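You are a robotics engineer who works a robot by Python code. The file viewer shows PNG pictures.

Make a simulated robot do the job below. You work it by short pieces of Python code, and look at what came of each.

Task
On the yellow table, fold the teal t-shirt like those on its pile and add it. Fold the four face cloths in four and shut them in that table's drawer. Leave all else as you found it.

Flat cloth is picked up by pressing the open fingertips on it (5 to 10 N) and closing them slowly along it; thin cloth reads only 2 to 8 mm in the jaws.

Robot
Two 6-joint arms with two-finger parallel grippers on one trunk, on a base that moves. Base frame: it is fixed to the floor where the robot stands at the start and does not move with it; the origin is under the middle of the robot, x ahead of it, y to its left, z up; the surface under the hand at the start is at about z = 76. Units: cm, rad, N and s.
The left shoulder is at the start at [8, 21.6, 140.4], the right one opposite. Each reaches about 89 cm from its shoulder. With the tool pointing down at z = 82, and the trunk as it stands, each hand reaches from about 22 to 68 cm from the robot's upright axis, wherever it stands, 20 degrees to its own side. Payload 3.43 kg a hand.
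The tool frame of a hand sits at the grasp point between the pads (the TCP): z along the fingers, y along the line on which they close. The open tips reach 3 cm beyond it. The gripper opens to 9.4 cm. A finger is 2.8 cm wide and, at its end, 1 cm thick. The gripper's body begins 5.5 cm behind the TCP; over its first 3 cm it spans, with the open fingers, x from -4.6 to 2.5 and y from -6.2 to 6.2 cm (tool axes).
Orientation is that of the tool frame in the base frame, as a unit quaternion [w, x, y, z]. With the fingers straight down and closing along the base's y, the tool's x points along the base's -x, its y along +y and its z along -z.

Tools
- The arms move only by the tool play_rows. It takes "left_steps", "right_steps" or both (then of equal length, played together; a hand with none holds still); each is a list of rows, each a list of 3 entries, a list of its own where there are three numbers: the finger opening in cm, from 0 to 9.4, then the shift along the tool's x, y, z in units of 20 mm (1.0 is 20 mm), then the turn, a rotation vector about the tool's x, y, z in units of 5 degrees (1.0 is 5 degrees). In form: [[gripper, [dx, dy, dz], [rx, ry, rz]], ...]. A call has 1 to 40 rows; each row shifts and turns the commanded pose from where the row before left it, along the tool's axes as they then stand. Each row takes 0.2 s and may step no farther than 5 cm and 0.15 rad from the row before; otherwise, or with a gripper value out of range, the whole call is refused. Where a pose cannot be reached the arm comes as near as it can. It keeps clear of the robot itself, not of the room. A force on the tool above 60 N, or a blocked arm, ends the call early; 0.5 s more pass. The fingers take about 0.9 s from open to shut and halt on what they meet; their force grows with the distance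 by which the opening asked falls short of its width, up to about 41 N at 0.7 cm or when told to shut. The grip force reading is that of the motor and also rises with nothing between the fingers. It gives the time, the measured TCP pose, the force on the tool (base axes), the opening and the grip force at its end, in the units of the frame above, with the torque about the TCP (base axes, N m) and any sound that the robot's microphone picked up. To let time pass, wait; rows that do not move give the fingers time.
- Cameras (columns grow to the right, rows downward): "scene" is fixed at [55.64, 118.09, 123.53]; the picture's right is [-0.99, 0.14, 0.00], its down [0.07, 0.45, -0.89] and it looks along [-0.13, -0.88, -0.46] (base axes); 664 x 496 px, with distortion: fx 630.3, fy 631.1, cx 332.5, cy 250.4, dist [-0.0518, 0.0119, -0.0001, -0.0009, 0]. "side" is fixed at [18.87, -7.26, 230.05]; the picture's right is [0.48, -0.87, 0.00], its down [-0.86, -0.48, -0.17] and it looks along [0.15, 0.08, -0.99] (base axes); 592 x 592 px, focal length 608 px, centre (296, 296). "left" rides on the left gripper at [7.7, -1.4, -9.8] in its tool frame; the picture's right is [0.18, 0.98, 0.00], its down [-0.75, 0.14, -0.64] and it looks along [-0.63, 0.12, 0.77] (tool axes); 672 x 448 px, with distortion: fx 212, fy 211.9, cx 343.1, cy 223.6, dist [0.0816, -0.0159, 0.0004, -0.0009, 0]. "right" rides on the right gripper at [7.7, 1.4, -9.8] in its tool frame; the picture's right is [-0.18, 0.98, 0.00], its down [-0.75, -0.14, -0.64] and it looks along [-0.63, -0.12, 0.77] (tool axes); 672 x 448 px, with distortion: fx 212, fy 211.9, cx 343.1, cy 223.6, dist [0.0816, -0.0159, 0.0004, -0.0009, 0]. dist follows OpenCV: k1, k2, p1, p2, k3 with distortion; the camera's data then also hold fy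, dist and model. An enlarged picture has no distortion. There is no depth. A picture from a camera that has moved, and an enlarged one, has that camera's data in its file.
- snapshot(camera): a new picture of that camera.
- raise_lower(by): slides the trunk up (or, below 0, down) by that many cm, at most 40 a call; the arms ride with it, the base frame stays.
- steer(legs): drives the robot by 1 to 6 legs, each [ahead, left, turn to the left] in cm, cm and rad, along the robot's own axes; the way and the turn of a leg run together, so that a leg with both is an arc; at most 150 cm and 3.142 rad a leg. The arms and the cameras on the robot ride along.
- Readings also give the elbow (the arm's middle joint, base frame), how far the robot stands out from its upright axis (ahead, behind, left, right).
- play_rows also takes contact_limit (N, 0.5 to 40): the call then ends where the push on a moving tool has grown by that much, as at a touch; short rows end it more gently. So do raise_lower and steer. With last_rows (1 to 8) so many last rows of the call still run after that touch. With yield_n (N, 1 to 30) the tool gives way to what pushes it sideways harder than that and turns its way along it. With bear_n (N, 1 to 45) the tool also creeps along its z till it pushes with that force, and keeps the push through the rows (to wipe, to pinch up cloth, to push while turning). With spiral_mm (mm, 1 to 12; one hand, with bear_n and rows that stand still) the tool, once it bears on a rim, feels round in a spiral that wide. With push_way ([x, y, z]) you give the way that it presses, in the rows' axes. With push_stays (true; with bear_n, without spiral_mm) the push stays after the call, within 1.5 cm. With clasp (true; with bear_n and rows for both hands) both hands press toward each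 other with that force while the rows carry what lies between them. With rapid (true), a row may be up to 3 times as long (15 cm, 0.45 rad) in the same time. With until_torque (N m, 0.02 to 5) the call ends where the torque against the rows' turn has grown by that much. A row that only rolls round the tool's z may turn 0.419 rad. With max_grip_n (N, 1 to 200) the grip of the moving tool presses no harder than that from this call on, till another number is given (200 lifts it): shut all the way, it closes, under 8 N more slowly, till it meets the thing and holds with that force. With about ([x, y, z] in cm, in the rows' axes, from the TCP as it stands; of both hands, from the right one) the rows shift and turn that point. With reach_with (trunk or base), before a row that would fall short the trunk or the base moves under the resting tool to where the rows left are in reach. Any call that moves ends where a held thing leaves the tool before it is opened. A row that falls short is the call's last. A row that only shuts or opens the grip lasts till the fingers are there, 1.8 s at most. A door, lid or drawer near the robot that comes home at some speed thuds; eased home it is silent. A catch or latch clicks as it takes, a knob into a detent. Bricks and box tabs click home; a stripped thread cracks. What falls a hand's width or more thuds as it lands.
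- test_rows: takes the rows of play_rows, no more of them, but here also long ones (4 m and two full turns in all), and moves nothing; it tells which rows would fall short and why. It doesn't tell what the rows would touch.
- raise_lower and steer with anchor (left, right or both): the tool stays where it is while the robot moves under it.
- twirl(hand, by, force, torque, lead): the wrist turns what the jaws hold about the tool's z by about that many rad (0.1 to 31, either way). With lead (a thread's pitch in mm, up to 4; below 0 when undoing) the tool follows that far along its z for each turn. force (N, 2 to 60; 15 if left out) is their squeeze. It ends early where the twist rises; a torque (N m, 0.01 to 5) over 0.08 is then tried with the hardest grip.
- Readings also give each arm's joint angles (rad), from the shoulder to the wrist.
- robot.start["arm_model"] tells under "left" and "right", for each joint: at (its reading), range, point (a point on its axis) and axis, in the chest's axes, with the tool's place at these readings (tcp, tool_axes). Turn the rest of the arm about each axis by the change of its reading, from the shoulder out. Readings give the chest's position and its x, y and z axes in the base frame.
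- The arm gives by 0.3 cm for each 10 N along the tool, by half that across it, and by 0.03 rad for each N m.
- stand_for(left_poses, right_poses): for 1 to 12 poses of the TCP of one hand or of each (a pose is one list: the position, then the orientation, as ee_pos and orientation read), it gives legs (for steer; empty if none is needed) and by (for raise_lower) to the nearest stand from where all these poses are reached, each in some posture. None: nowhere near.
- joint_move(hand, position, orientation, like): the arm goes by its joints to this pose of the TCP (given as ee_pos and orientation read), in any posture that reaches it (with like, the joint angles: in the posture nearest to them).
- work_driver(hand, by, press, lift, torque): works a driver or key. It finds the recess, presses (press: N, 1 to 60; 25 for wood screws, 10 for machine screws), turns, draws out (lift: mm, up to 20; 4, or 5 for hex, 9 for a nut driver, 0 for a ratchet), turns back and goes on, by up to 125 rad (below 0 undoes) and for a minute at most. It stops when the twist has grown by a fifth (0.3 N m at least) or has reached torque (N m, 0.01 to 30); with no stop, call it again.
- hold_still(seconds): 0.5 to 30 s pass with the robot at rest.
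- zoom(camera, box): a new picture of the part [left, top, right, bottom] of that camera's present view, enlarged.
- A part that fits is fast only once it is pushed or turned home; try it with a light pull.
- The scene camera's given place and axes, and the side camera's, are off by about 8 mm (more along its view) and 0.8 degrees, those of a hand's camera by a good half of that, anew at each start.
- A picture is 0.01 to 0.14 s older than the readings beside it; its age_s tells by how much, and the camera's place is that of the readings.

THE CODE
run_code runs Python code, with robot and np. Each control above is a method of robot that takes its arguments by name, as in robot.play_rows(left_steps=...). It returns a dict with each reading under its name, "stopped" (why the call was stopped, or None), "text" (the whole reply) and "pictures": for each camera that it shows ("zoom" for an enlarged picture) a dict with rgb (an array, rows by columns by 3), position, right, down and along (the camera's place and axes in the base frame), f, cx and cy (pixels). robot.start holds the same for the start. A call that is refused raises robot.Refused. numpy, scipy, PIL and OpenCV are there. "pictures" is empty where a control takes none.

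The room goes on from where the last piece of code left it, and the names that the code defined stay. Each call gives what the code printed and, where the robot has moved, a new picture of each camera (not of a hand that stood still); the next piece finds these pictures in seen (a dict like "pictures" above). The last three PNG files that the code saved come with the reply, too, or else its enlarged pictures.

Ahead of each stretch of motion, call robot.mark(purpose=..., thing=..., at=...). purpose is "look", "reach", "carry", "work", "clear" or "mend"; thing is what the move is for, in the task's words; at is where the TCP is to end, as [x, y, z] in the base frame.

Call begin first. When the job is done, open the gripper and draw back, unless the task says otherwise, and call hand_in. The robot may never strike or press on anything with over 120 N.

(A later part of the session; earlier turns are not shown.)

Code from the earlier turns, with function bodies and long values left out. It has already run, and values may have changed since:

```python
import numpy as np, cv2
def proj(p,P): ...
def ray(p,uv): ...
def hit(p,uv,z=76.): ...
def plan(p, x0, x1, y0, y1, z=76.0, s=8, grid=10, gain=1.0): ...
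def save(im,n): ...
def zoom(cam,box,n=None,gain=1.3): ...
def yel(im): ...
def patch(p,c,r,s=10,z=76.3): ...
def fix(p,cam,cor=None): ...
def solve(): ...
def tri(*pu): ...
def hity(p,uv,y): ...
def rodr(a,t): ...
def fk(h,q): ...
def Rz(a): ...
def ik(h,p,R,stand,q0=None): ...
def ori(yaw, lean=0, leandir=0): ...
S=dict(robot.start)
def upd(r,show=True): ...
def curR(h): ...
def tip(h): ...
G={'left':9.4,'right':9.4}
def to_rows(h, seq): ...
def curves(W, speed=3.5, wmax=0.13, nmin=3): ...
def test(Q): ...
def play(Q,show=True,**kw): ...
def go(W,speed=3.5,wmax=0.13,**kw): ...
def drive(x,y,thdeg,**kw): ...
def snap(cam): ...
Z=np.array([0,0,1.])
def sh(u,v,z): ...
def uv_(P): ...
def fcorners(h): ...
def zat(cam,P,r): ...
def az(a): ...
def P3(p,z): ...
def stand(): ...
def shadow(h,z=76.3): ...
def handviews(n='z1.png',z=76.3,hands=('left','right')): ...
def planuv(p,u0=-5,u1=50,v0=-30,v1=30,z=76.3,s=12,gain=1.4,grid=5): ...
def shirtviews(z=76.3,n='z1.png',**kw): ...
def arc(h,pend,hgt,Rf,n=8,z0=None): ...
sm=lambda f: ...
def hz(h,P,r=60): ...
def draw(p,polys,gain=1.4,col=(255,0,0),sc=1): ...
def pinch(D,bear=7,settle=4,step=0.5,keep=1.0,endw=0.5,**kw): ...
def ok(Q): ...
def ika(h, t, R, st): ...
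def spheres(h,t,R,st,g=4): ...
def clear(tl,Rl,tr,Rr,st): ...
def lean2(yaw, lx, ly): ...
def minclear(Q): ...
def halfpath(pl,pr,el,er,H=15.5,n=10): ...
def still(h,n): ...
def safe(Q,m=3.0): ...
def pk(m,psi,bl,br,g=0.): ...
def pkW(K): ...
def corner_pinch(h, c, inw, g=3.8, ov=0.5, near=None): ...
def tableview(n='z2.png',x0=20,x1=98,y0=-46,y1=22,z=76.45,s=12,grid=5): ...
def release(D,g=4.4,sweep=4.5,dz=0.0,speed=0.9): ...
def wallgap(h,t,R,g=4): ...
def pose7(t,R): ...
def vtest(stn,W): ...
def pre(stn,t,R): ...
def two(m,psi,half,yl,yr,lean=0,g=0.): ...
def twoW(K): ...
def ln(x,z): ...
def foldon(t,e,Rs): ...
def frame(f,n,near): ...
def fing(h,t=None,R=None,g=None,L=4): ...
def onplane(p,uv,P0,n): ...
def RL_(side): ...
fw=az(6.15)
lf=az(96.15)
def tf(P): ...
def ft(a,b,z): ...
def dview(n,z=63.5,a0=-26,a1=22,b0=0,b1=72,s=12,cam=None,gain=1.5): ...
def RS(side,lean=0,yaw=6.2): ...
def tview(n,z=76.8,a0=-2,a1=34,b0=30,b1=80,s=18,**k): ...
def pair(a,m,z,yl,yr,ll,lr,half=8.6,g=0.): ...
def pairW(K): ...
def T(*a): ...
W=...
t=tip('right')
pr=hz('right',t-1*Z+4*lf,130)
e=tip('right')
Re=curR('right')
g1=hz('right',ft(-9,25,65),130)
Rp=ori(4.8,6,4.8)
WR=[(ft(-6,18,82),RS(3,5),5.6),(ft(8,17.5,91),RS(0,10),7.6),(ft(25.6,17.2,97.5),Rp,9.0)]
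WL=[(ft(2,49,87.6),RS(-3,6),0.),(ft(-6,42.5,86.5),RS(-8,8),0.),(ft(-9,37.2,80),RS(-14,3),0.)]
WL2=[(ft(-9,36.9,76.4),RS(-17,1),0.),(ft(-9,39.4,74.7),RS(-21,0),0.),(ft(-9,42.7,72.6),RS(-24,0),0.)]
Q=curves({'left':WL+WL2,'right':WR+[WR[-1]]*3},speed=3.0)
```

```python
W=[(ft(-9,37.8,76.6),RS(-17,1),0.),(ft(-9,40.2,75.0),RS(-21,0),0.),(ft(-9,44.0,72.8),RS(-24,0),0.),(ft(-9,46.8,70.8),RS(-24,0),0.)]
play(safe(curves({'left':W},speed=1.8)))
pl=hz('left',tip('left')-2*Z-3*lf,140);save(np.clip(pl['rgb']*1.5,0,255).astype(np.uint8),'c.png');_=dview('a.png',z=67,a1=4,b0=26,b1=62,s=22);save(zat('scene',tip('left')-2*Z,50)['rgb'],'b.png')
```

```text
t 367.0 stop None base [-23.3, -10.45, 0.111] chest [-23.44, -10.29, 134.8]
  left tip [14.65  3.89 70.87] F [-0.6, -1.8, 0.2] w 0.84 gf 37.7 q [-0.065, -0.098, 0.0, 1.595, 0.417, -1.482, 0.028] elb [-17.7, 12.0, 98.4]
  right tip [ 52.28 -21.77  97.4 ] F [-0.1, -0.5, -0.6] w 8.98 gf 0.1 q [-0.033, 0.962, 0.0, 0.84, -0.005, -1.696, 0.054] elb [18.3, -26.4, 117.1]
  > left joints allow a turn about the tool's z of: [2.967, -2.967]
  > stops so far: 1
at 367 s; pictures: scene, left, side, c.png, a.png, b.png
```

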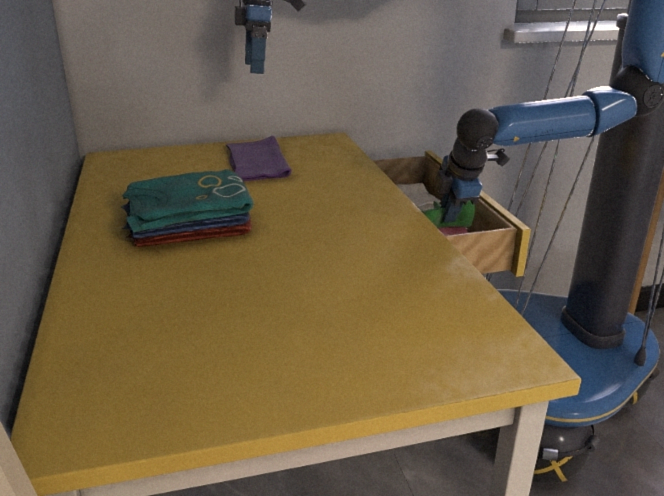

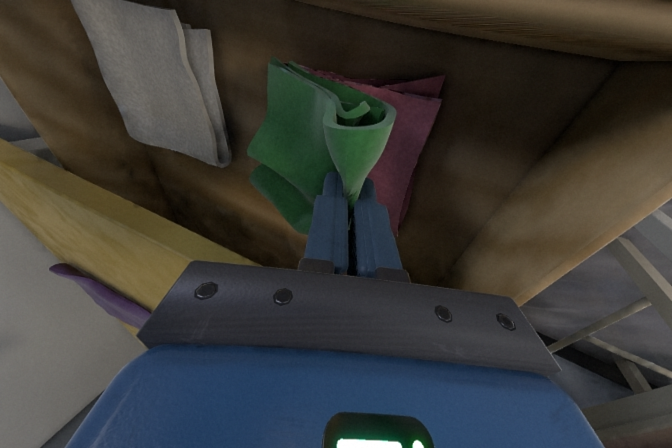

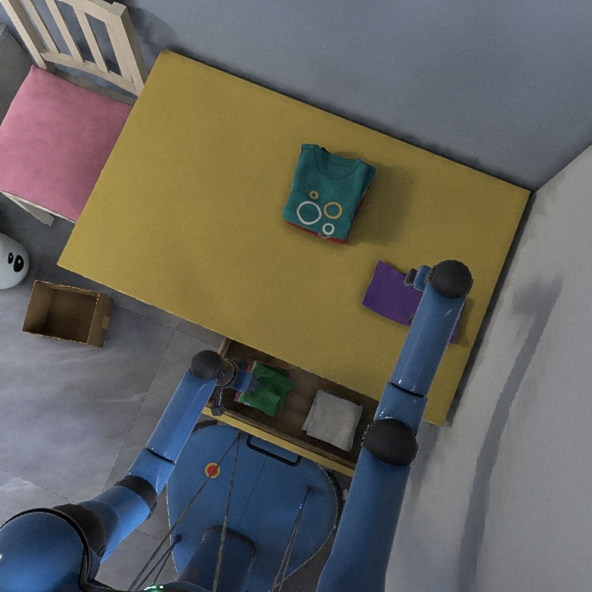

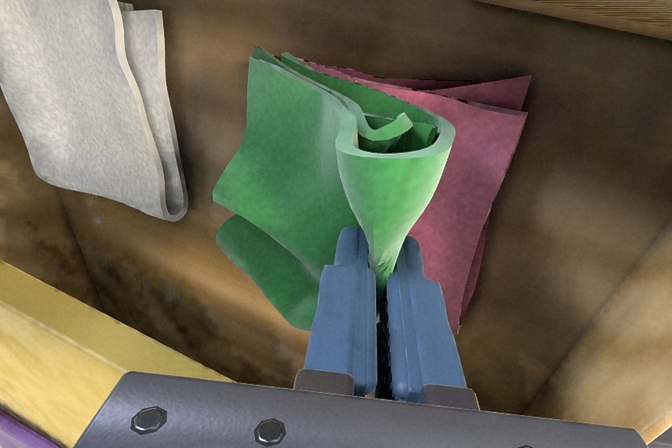

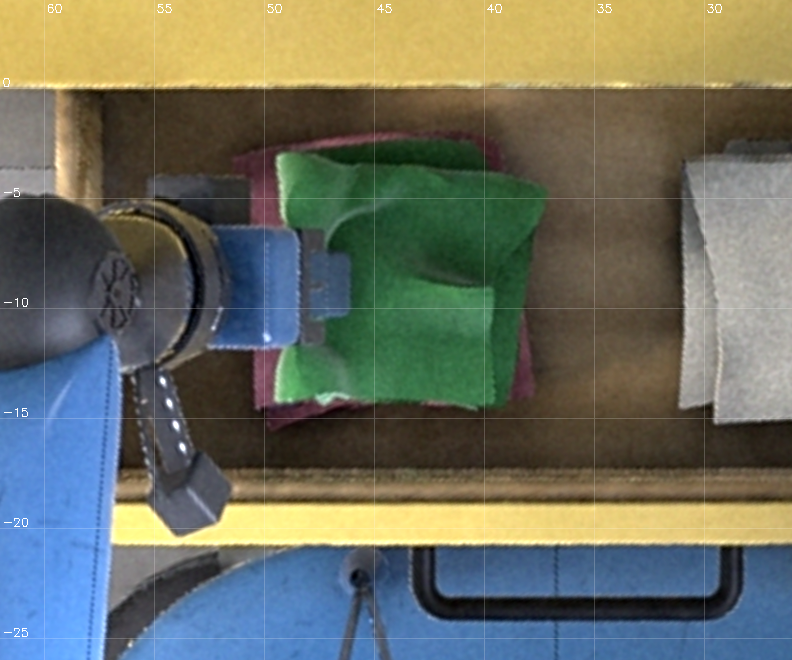

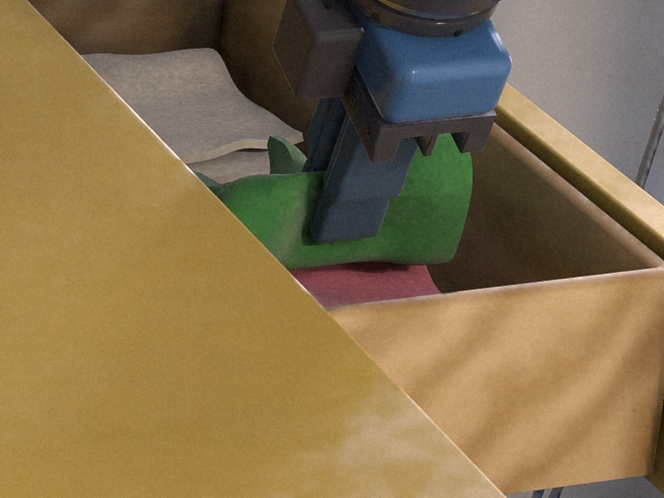

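```python
Re=RS(-27,0);e=ft(-8.8,47.9,69.2)
play(safe(curves({'left':[(e,Re,0.)]},speed=1.4)),show=False)
robot.mark(purpose='clear',thing='green face cloth',at=ft(-10,56,84).tolist())
Q=curves({'left':[(e+1.5*lf+1.0*Z,RS(-26,0),3.8),(e+3.6*lf+4*Z,RS(-21,0),4.2),(e+5*lf+10*Z,RS(-10,2),4.2)]},speed=1.6)
Q={'left':[(e+0.3*lf,Re,2.6)]+[(a,b,max(c,2.8)) for a,b,c in Q['left']]}
play(safe(Q))
pl=hz('left',ft(-9,44,67),130);save(np.clip(pl['rgb']*1.6,0,255).astype(np.uint8),'c.png');_=dview('a.png',z=68,a1=4,b0=26,b1=62,s=22);save(zat('scene',ft(-9,42,68),50)['rgb'],'b.png')
```

```text
t 370.9 stop None base [-23.3, -10.45, 0.111] chest [-23.44, -10.28, 134.8]
  left tip [14.2  10.04 79.24] F [-1.2, -0.2, -1.1] w 4.25 gf 0.1 q [-0.038, -0.129, 0.0, 1.941, 0.182, -1.763, 0.08] elb [-18.8, 11.9, 98.4]
  right tip [ 52.28 -21.76  97.4 ] F [-0.1, -0.4, -0.6] w 8.98 gf 0.1 q [-0.033, 0.963, 0.0, 0.84, -0.005, -1.696, 0.054] elb [18.3, -26.4, 117.1]
  > left joints allow a turn about the tool's z of: [2.967, -2.793]
  > stops so far: 1
at 371 s; pictures: scene, left, side, c.png, a.png, b.png
```

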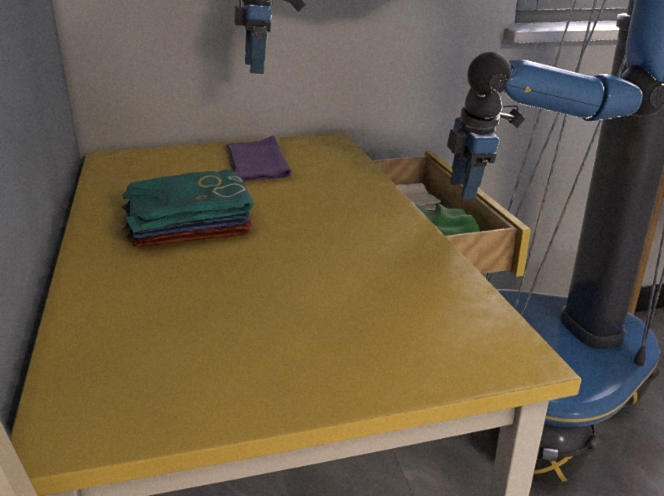

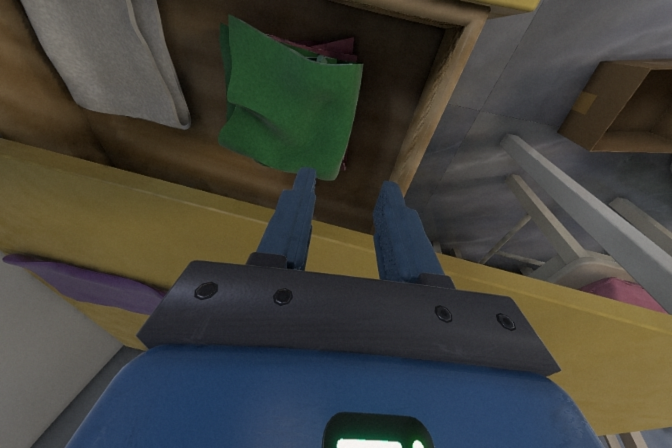

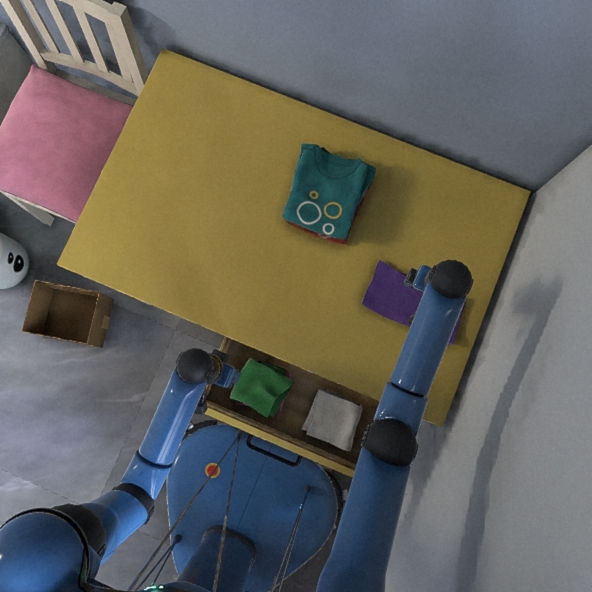

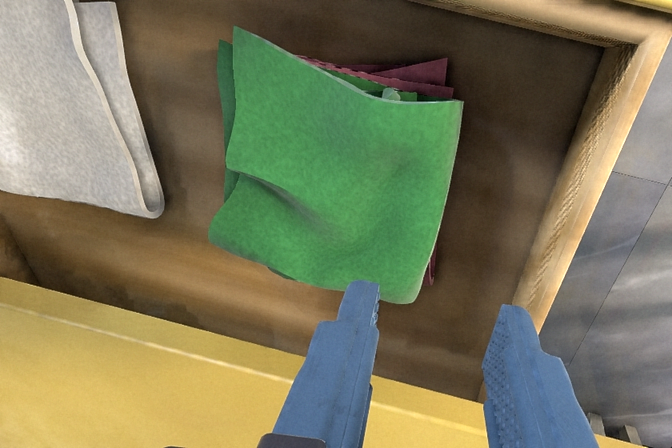

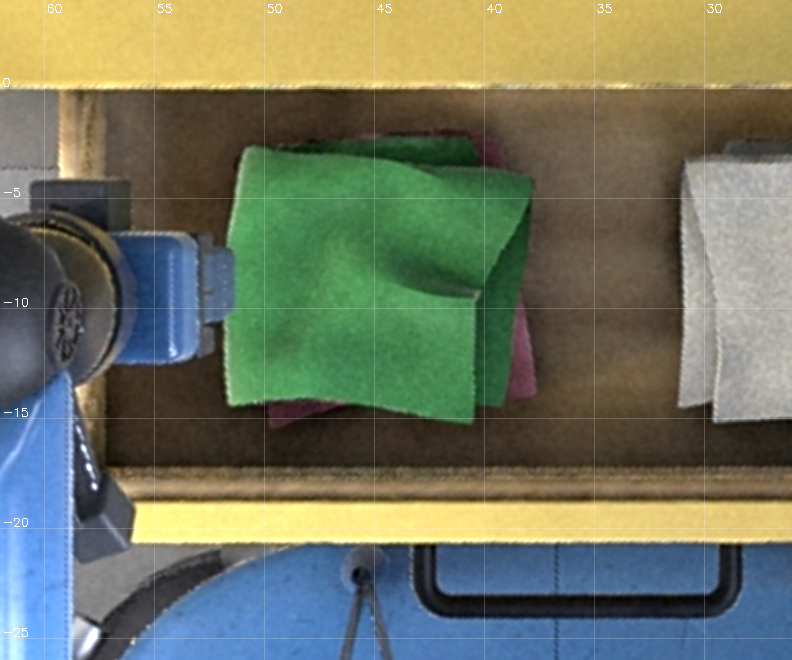

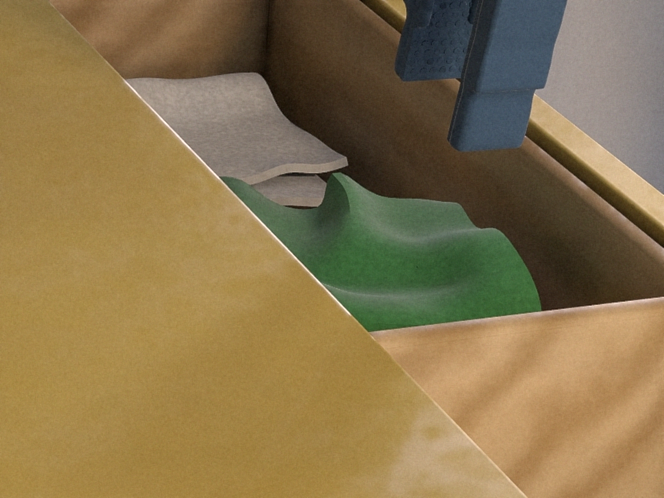

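```python
pc=zat('scene',ft(-9,42,68),50);sd=zat('side',ft(-9,44,68),36)
print('pleat',T((pc,(336,173)),(pl,(228,166))))
print('corner',T((pc,(460,204)),(pl,(235,27))))
print('tube end',T((pc,(233,178)),(pl,(211,236))))
print('fold near',T((pc,(520,262)),(pl,(463,101))))
for nm,uv,ab in(('pleat',(336,173),40.4),('hump',(492,228),47.5),('tube',(233,178),38)): print(nm,tf(onplane(pc,uv,ft(0,ab,0),lf)))
save(np.clip(hz('left',ft(-14,48,68),40)['rgb']*2,0,255).astype(np.uint8),'c.png');save(np.clip(sd['rgb']*1.4,0,255).astype(np.uint8),'a.png')
```

```text
pleat (array([-9.67, 40.33, 70.99]), array([0.04, 0.04]))
corner (array([-15.38,  40.68,  69.15]), array([0.27, 0.27]))
tube end (array([-5.45, 38.48, 70.62]), array([0.23, 0.23]))
fold near (array([-14.05,  51.27,  70.78]), array([0.78, 0.78]))
pleat [-9.67 40.4  70.99]
hump [-13.73  47.5   70.94]
tube [-5.83 38.   70.18]
at 371 s; pictures: c.png, a.png
```

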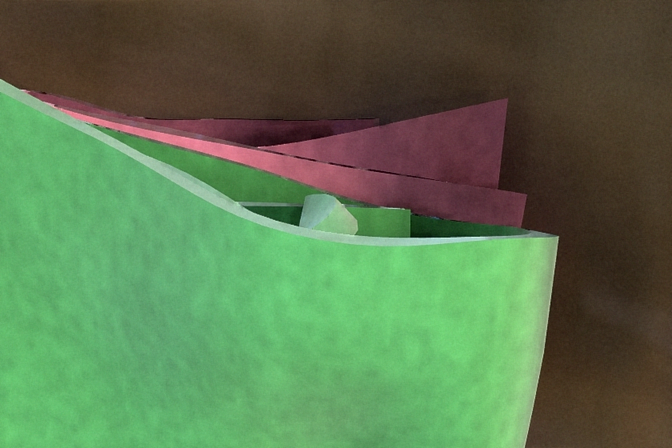

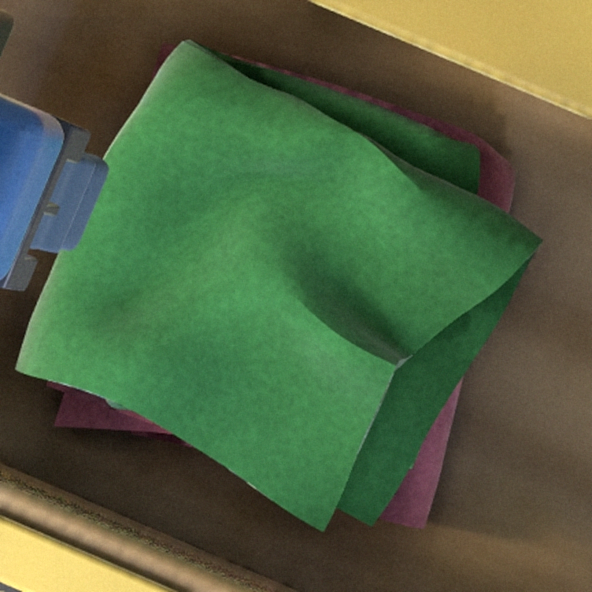

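```python
robot.mark(purpose='clear',thing='green face cloth',at=ft(-14,67,89).tolist())
play(safe(curves({'left':[(ft(-11,60,83),ori(-8,5,6),3.4),(ft(-13.5,67,86.5),ori(-30,12,6),2.6)]},speed=3.2)),show=False)
robot.mark(purpose='reach',thing='purple face cloth',at=ft(25.6,17.2,80).tolist())
upd(robot.raise_lower(by=-16))
_=dview('b.png',z=76.8,a0=14,a1=38,b0=0,b1=34,s=24,cam=snap('right'),gain=1.6)
save(np.clip(hz('left',ft(-9,44,67),110)['rgb']*1.6,0,255).astype(np.uint8),'c.png')
```

```text
t 375.4 stop None base [-23.3, -10.45, 0.111] chest [-23.48, -10.28, 118.86]
  left tip [ 8.   23.46 70.5 ] F [0.2, 0.2, 1.0] w 2.64 gf 0.1 q [0.372, -0.279, 0.0, 2.302, 0.077, -1.829, -0.976] elb [-23.6, 9.0, 83.0]
  right tip [ 52.28 -21.75  81.48] F [0.0, -1.3, 1.2] w 8.98 gf 0.1 q [-0.033, 0.963, 0.0, 0.838, -0.005, -1.695, 0.054] elb [18.3, -26.4, 101.2]
  > stops so far: 1
at 375 s; pictures: scene, right, left, side, b.png, c.png
```

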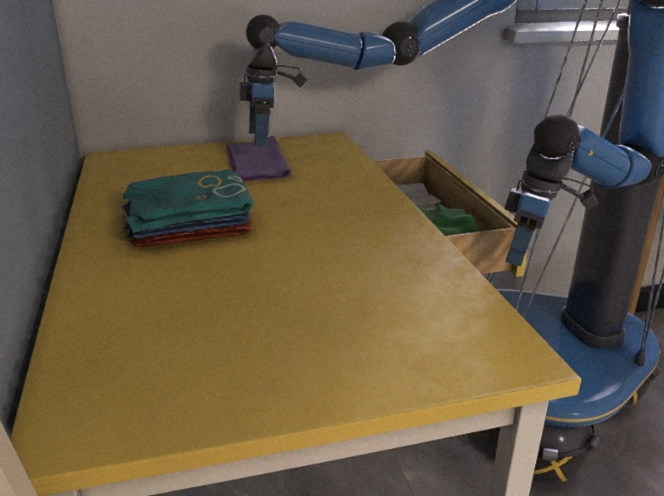

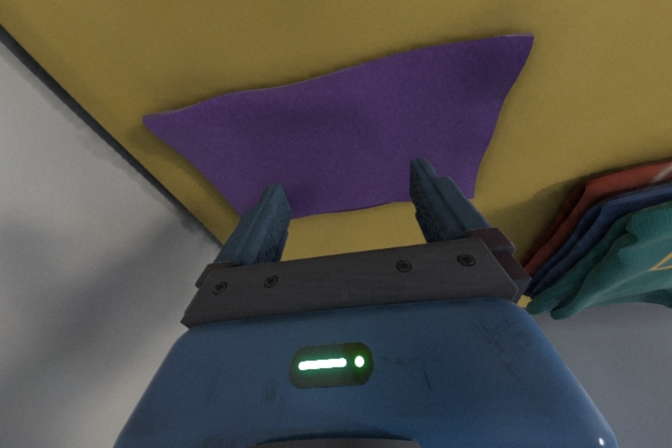

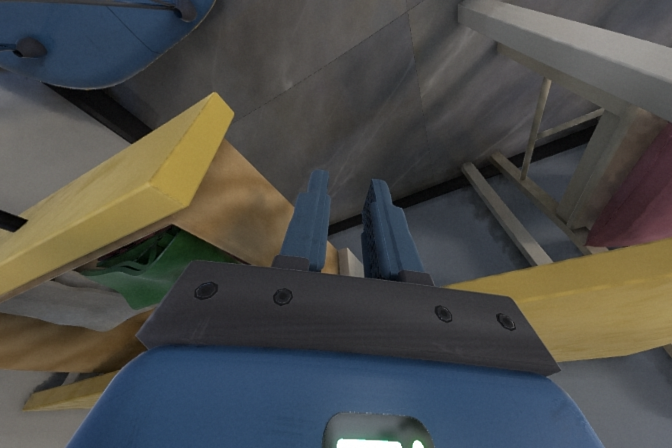

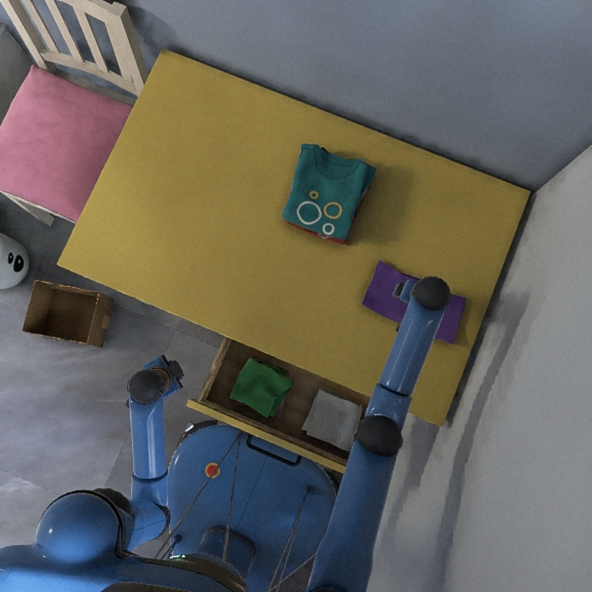

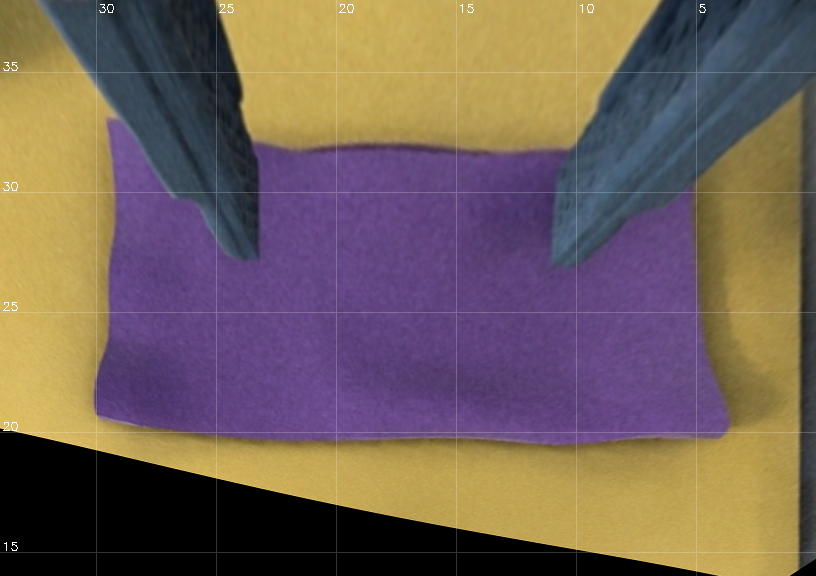

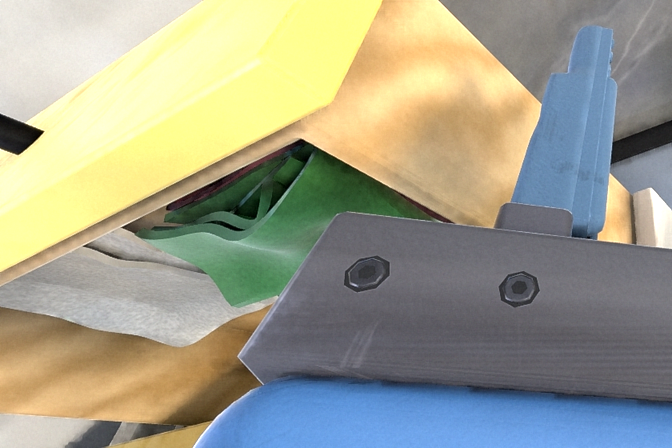

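```python
Rp=ori(6.0,5,6);t=ft(25.95,16.7,77.1)
robot.mark(purpose='reach',thing='purple face cloth',at=(t-3*Rp[:,2]).tolist())
play(safe(curves({'right':[(t,Rp,9.0)]},speed=2.2)),show=False)
pinch({'right':np.zeros(3)},bear=8,step=0.7)
save(np.clip(hz('right',t,130)['rgb']*1.6,0,255).astype(np.uint8),'c.png');save(zat('scene',t,45)['rgb'],'b.png')
```

```text
t 381.8 stop None base [-23.3, -10.45, 0.111] chest [-23.55, -10.25, 118.87]
  left tip [ 7.97 23.48 70.47] F [0.3, 0.3, 0.9] w 2.64 gf 0.1 q [0.372, -0.279, 0.0, 2.3, 0.077, -1.829, -0.976] elb [-23.6, 9.0, 83.0]
  right tip [ 52.66 -22.3   76.81] F [0.7, -0.1, 8.4] w 1.21 gf 38.6 q [-0.023, 1.007, 0.0, 0.604, -0.002, -1.525, 0.028] elb [19.1, -26.6, 102.6]
  > right joints allow a turn about the tool's z of: [2.967, -2.967]
  > stops so far: 1
at 382 s; pictures: scene, right, side, c.png, b.png
```

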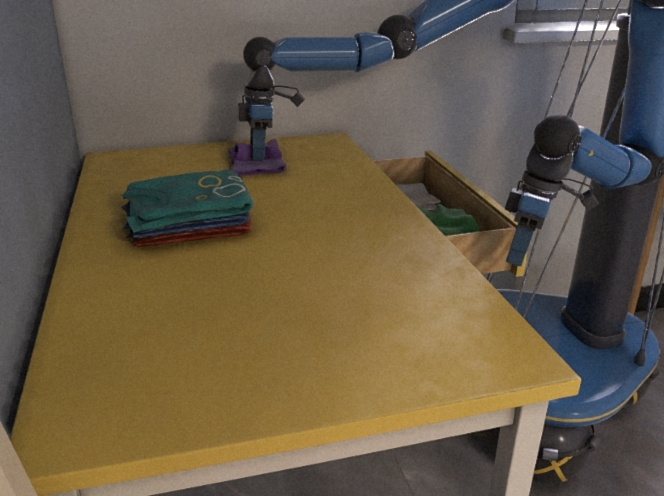

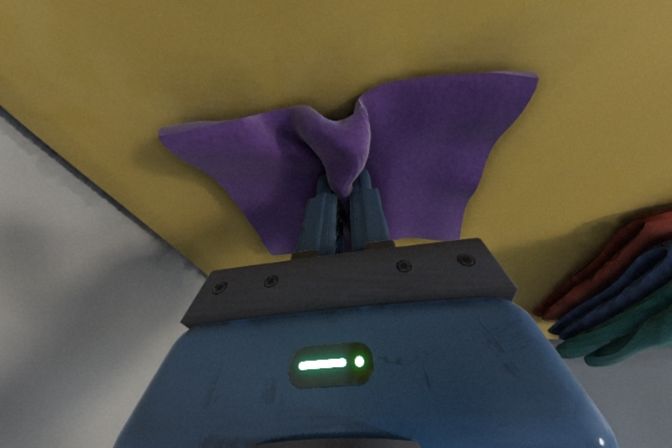

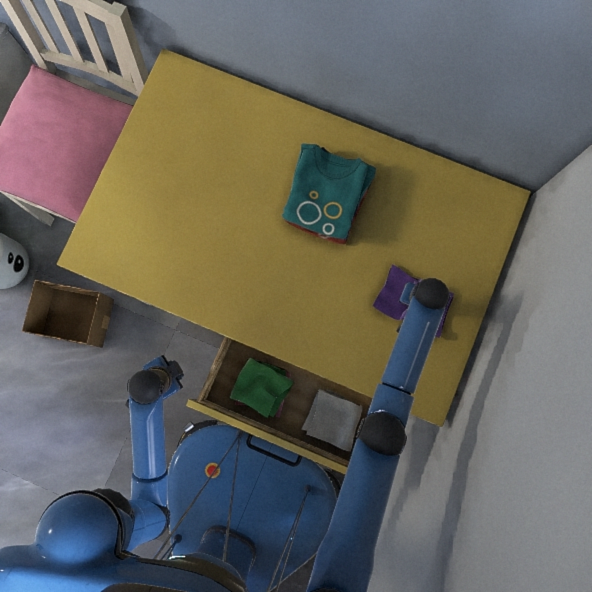

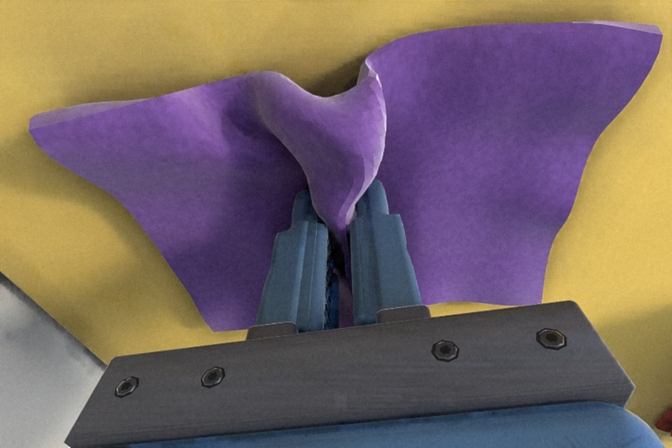

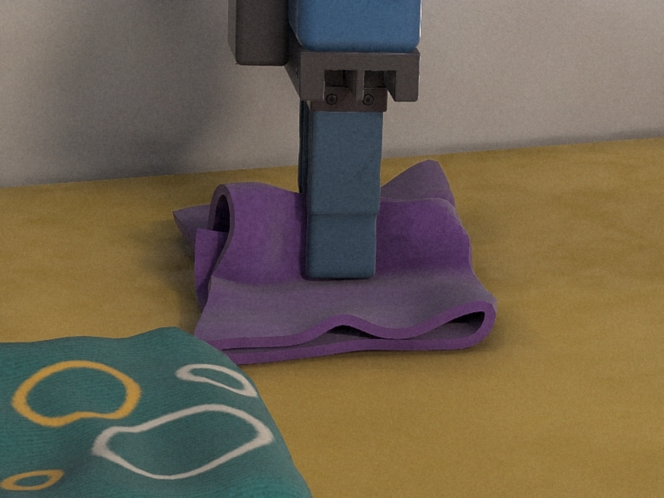

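```python
robot.mark(purpose='carry',thing='purple face cloth',at=ft(-8.8,19,85.5).tolist())
upd(robot.raise_lower(by=16),show=False)
W=[(ft(10,17.8,90.5),RS(-3,8),0.),(ft(-4.8,18.6,88),RS(-8,11),0.),(ft(-8.8,18.8,82.5),RS(-13,7),0.)]
Q=curves({'right':W},speed=3.2);print(minclear(Q));play(safe(Q))
t=tip('right');pr=hz('right',t-4*Z,140);pc=zat('scene',t-3*Z,48)
save(np.clip(pr['rgb']*1.5,0,255).astype(np.uint8),'c.png');save(pc['rgb'],'b.png');_=dview('a.png',z=73,a1=4,b0=6,b1=42,s=22)
```

```text
[34.  33.6 33.3 33.  32.8 32.6 32.5 32.2 31.8 31.4 31.2 31.3 31.2 31.1]
t 387.7 stop None base [-23.3, -10.45, 0.111] chest [-23.45, -10.29, 134.72]
  left tip [ 8.   23.48 86.44] F [-0.8, 0.1, -0.9] w 2.64 gf 0.0 q [0.372, -0.279, 0.0, 2.304, 0.077, -1.833, -0.977] elb [-23.5, 9.0, 98.9]
  right tip [ 17.77 -24.04  82.48] F [0.4, -1.7, 0.9] w 1.17 gf 36.0 q [-0.295, -0.141, 0.0, 2.044, -0.262, -1.834, 0.199] elb [-14.5, -31.4, 98.3]
  > right joints allow a turn about the tool's z of: [2.793, -3.142]
  > stops so far: 1
at 388 s; pictures: scene, right, left, side, c.png, b.png, a.png
```

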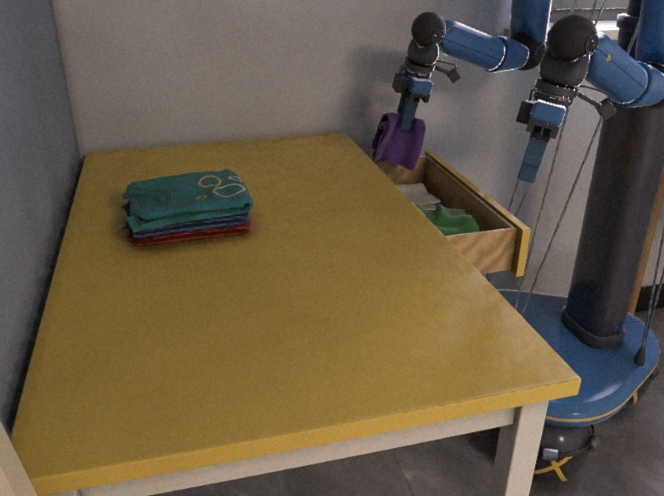

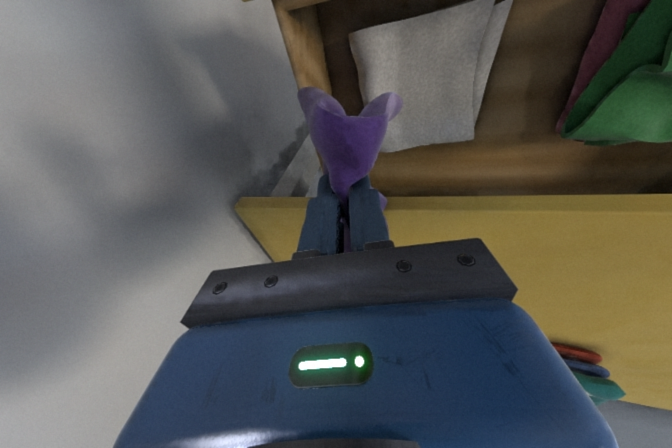

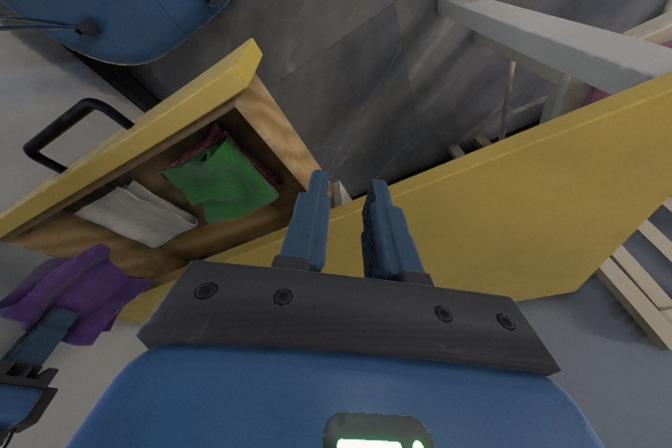

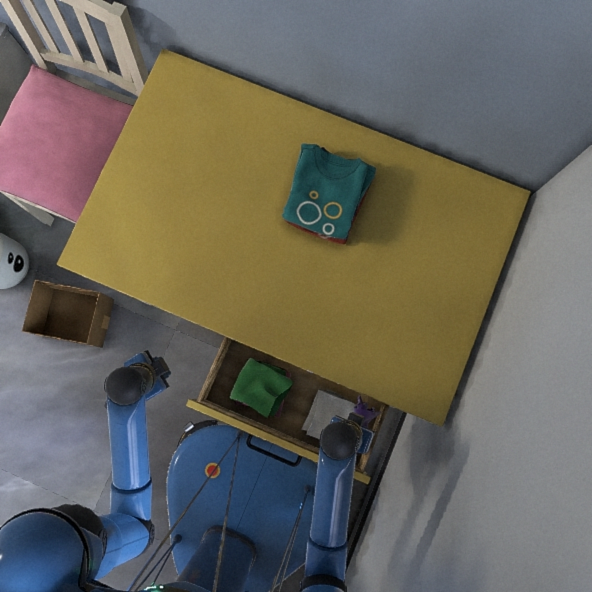

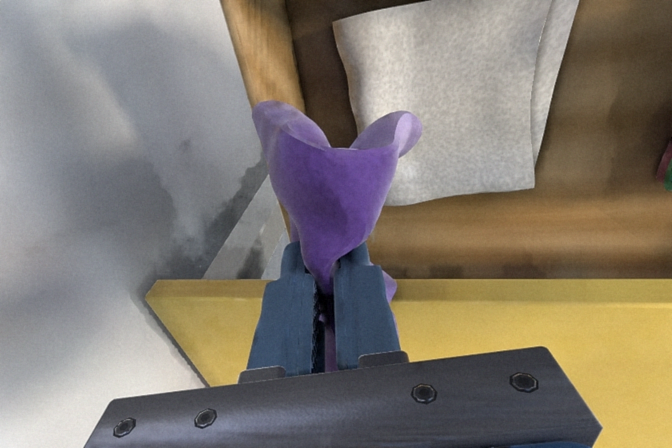

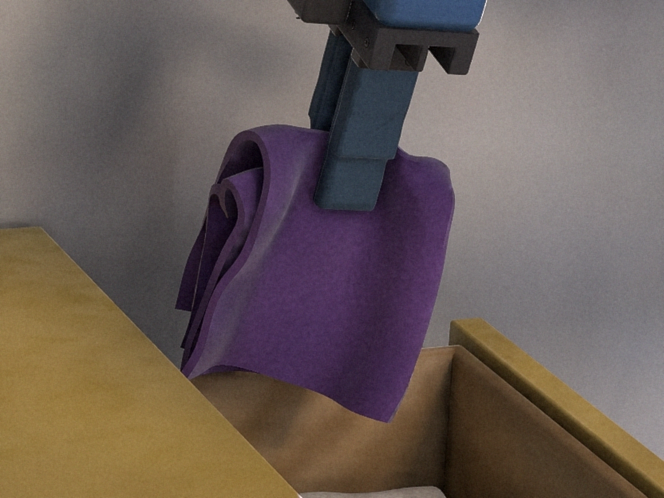

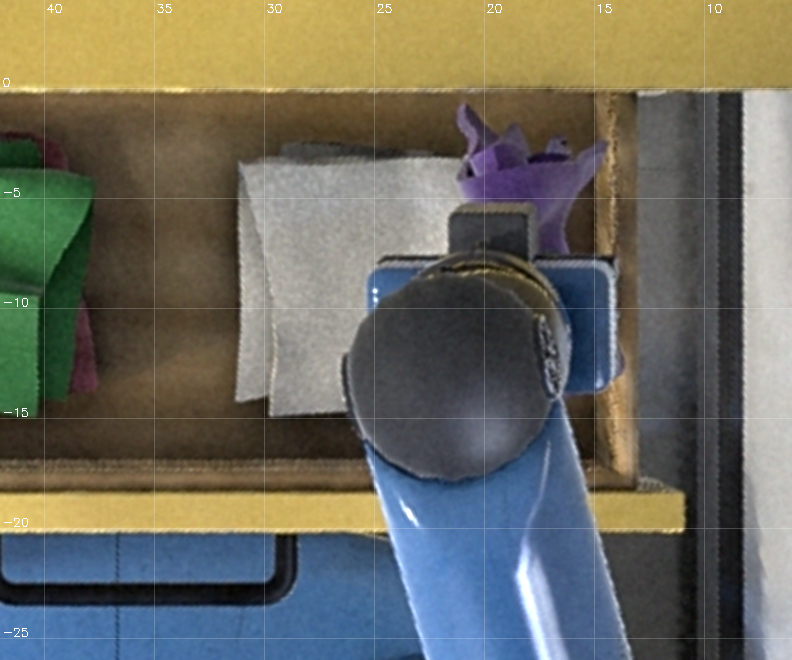

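```python
W=[(ft(-9.2,18.8,79.3),RS(-16,2),0.),(ft(-9.2,18.0,76.7),RS(-22,-1),0.),(ft(-9.2,20.4,75.0),RS(-24,0),0.),(ft(-9.2,24.2,72.8),RS(-26,2),0.),(ft(-9.2,27.2,70.6),RS(-28,3),0.)]
robot.mark(purpose='carry',thing='purple face cloth',at=(ft(-9.2,28.5,69)-3*RS(-30,3)[:,2]).tolist())
Q=curves({'right':W},speed=1.8);print(minclear(Q));play(safe(Q))
pr=hz('right',tip('right')-2*Z-3*lf,140);save(np.clip(pr['rgb']*1.6,0,255).astype(np.uint8),'c.png');_=dview('a.png',z=67,a1=4,b0=10,b1=46,s=22,gain=1.8);save(np.clip(hz('left',tip('right')-2*Z-3*lf,60)['rgb']*2,0,255).astype(np.uint8),'b.png')
```

```text
[31.1 31.1 31.  30.8 30.4 28.2 26.5 24.7 23.  21.5 20.6 20.2]
t 390.9 stop None base [-23.3, -10.45, 0.111] chest [-23.45, -10.28, 134.72]
  left tip [ 8.   23.49 86.44] F [-0.8, 0.2, -0.9] w 2.64 gf 0.1 q [0.372, -0.279, 0.0, 2.304, 0.077, -1.833, -0.977] elb [-23.5, 9.1, 98.9]
  right tip [ 16.65 -15.64  70.61] F [0.2, -1.1, 1.3] w 1.14 gf 35.9 q [-0.651, 0.087, 0.0, 1.358, -0.421, -1.705, 0.639] elb [-8.2, -26.2, 99.0]
  > right joints allow a turn about the tool's z of: [2.269, -3.491]
  > stops so far: 1
at 391 s; pictures: scene, right, side, c.png, a.png, b.png
```

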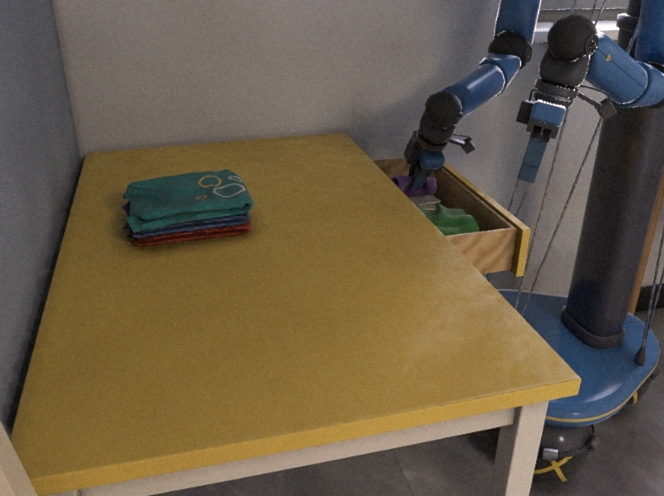

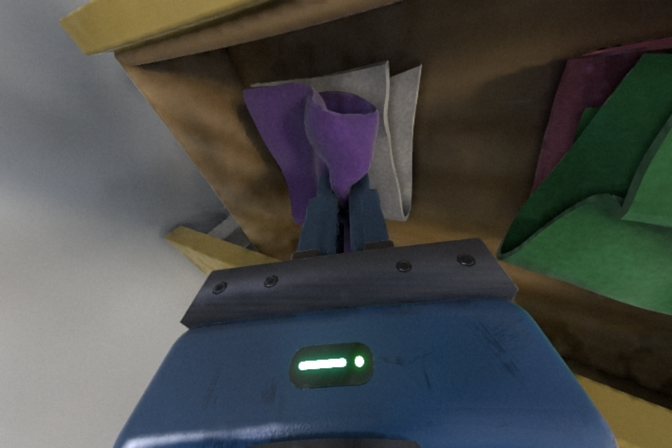

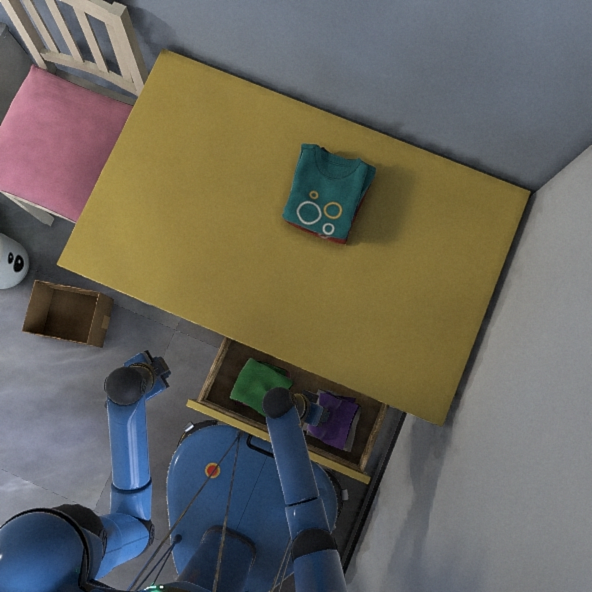

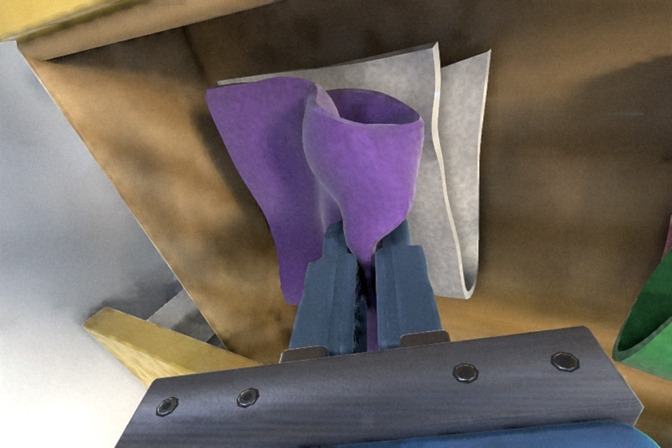

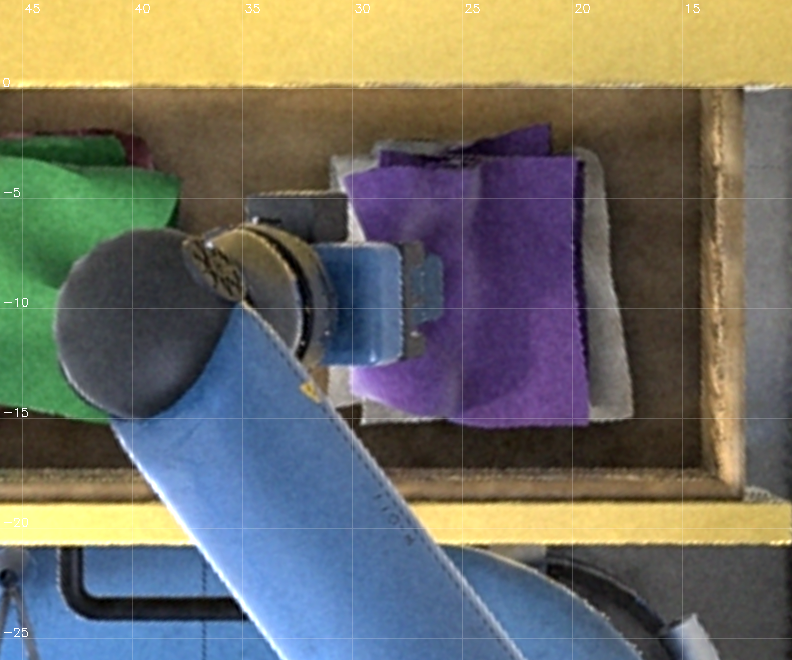

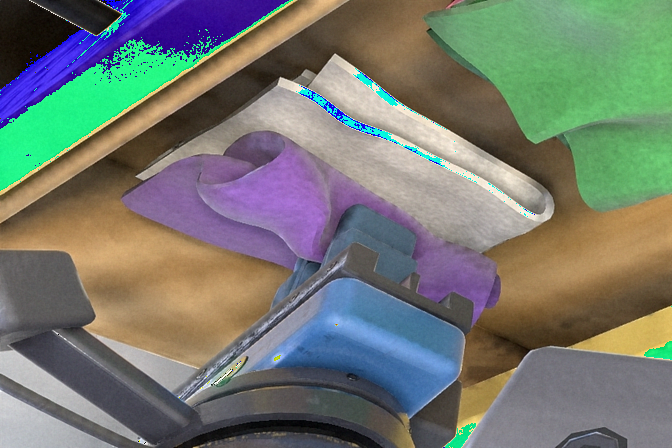

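```python
print(S['time_s'],tf(tip('right')),G)
Re=RS(-29,4);e=ft(-9.2,28.3,69.1)
play(safe(curves({'right':[(e,Re,0.)]},speed=1.4)),show=False)
robot.mark(purpose='clear',thing='purple face cloth',at=ft(-9,30,82).tolist())
Q=curves({'right':[(e+1.5*lf+1.0*Z,RS(-28,4),3.8),(e+3.6*lf+4.2*Z,RS(-21,4),4.2),(e+2.5*lf+11*Z,RS(-6,4),4.2)]},speed=1.6)
Q={'right':[(e+0.3*lf,Re,2.6)]+[(a,b,max(c,2.8)) for a,b,c in Q['right']]}
play(safe(Q))
def br(p,g): return np.clip(p['rgb'].astype(float)*g,0,255).astype(np.uint8)
pr=hz('right',ft(-9,26,67),130);pc=zat('scene',ft(-9,30,68),50)
save(br(pr,1.6),'c.png');_=dview('a.png',z=68,a1=4,b0=10,b1=60,s=18,gain=1.7);save(br(pc,1.3),'b.png')
```

```text
390.9 [-9.09 27.19 70.61] {'left': 2.6, 'right': 0.0}
t 394.5 stop None base [-23.3, -10.45, 0.111] chest [-23.45, -10.28, 134.72]
  left tip [ 8.   23.49 86.44] F [-0.8, 0.1, -0.9] w 2.64 gf 0.0 q [0.372, -0.279, 0.0, 2.304, 0.077, -1.833, -0.977] elb [-23.5, 9.1, 98.9]
  right tip [ 16.11 -12.01  80.11] F [0.2, -0.5, 0.6] w 4.16 gf 0.1 q [-0.55, -0.021, 0.0, 1.866, -0.133, -1.834, 0.501] elb [-10.9, -29.1, 98.41]
  > right joints allow a turn about the tool's z of: [2.443, -3.491]
  > stops so far: 1
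at 395 s; pictures: scene, right, side, c.png, a.png, b.png
```

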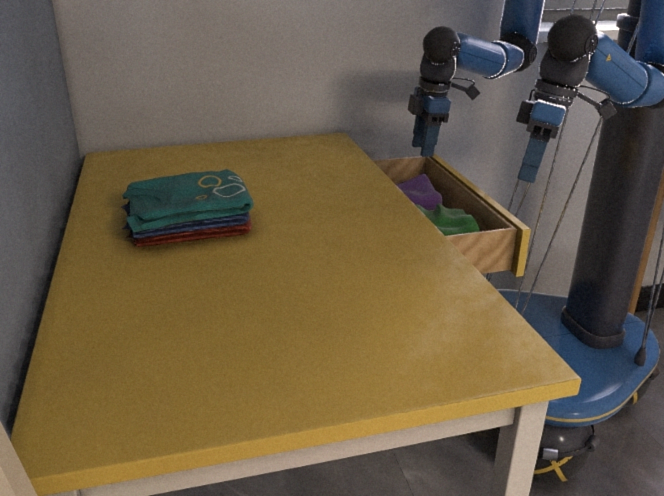

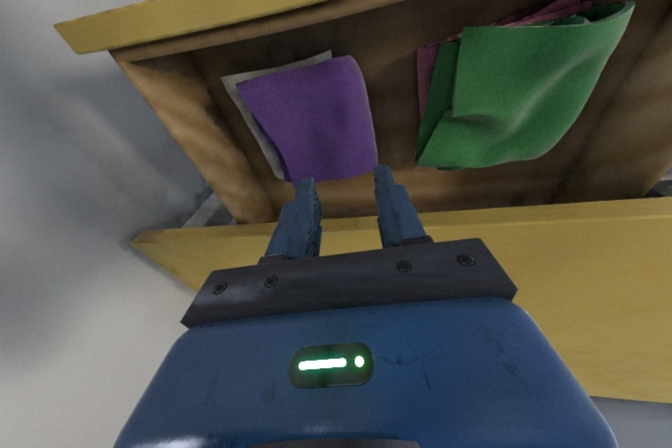

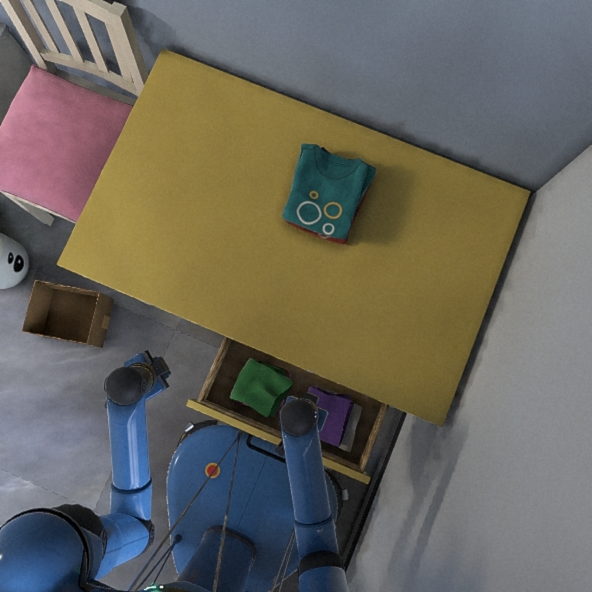

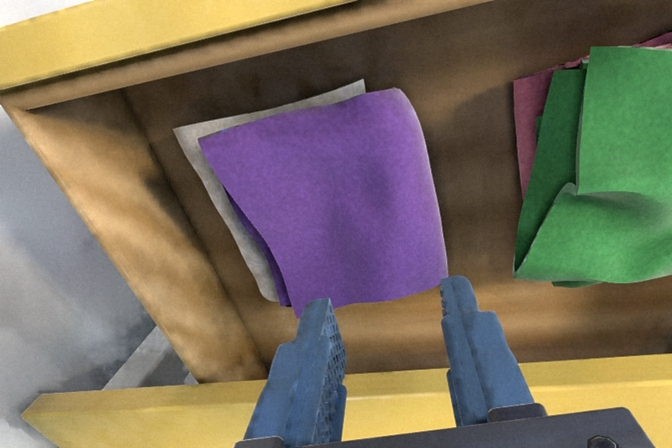

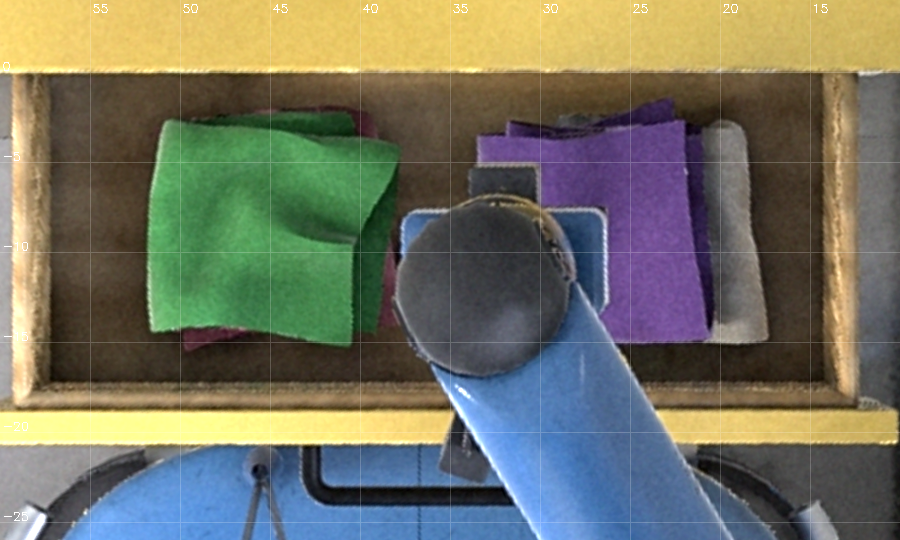

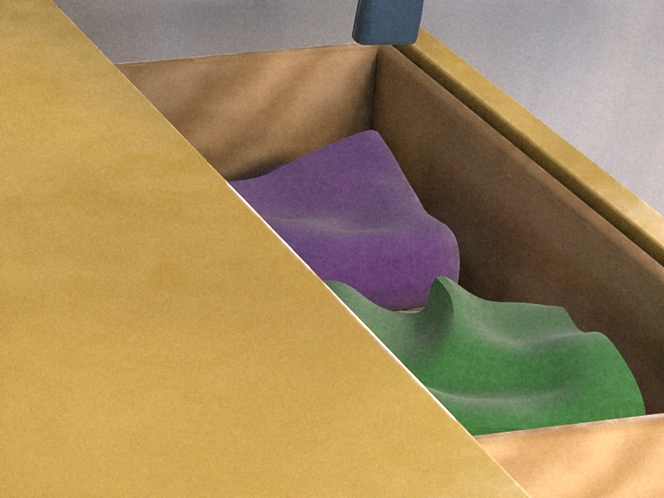

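```python
print('purple tube end',T((pc,(373,131)),(pr,(200,138))))
print('purple fold',tf(onplane(pc,(443,224),ft(0,31.5,0),lf)),tf(onplane(pc,(458,262),ft(0,32.5,0),lf)))
print('pleat',T((pc,(443,277)),(pr,(570,186))))
ps=snap('right')
print('table top underside',[tf(onplane(pr,uv,ft(0,0,0),fw)) for uv in((100,392),(400,367),(600,353))])
save(br(hz('left',ft(-9,36,68),95),1.7),'c.png')
save(br(zat('scene',np.array([66,11,80]),60),1.2),'b.png');save(br(zat('side',np.array([66,11,80]),70),1.3),'a.png')
```

```text
purple tube end (array([-14.68,  20.93,  70.25]), array([0.25, 0.25]))
purple fold [-13.73  31.5   69.61] [-14.19  32.5   68.04]
pleat (array([-10.01,  39.91,  70.75]), array([0.02, 0.02]))
table top underside [array([ 0.  ,  5.21, 73.4 ]), array([ 0.  , 29.75, 72.71]), array([ 0.  , 42.78, 72.6 ])]
at 395 s; pictures: c.png, b.png, a.png
```

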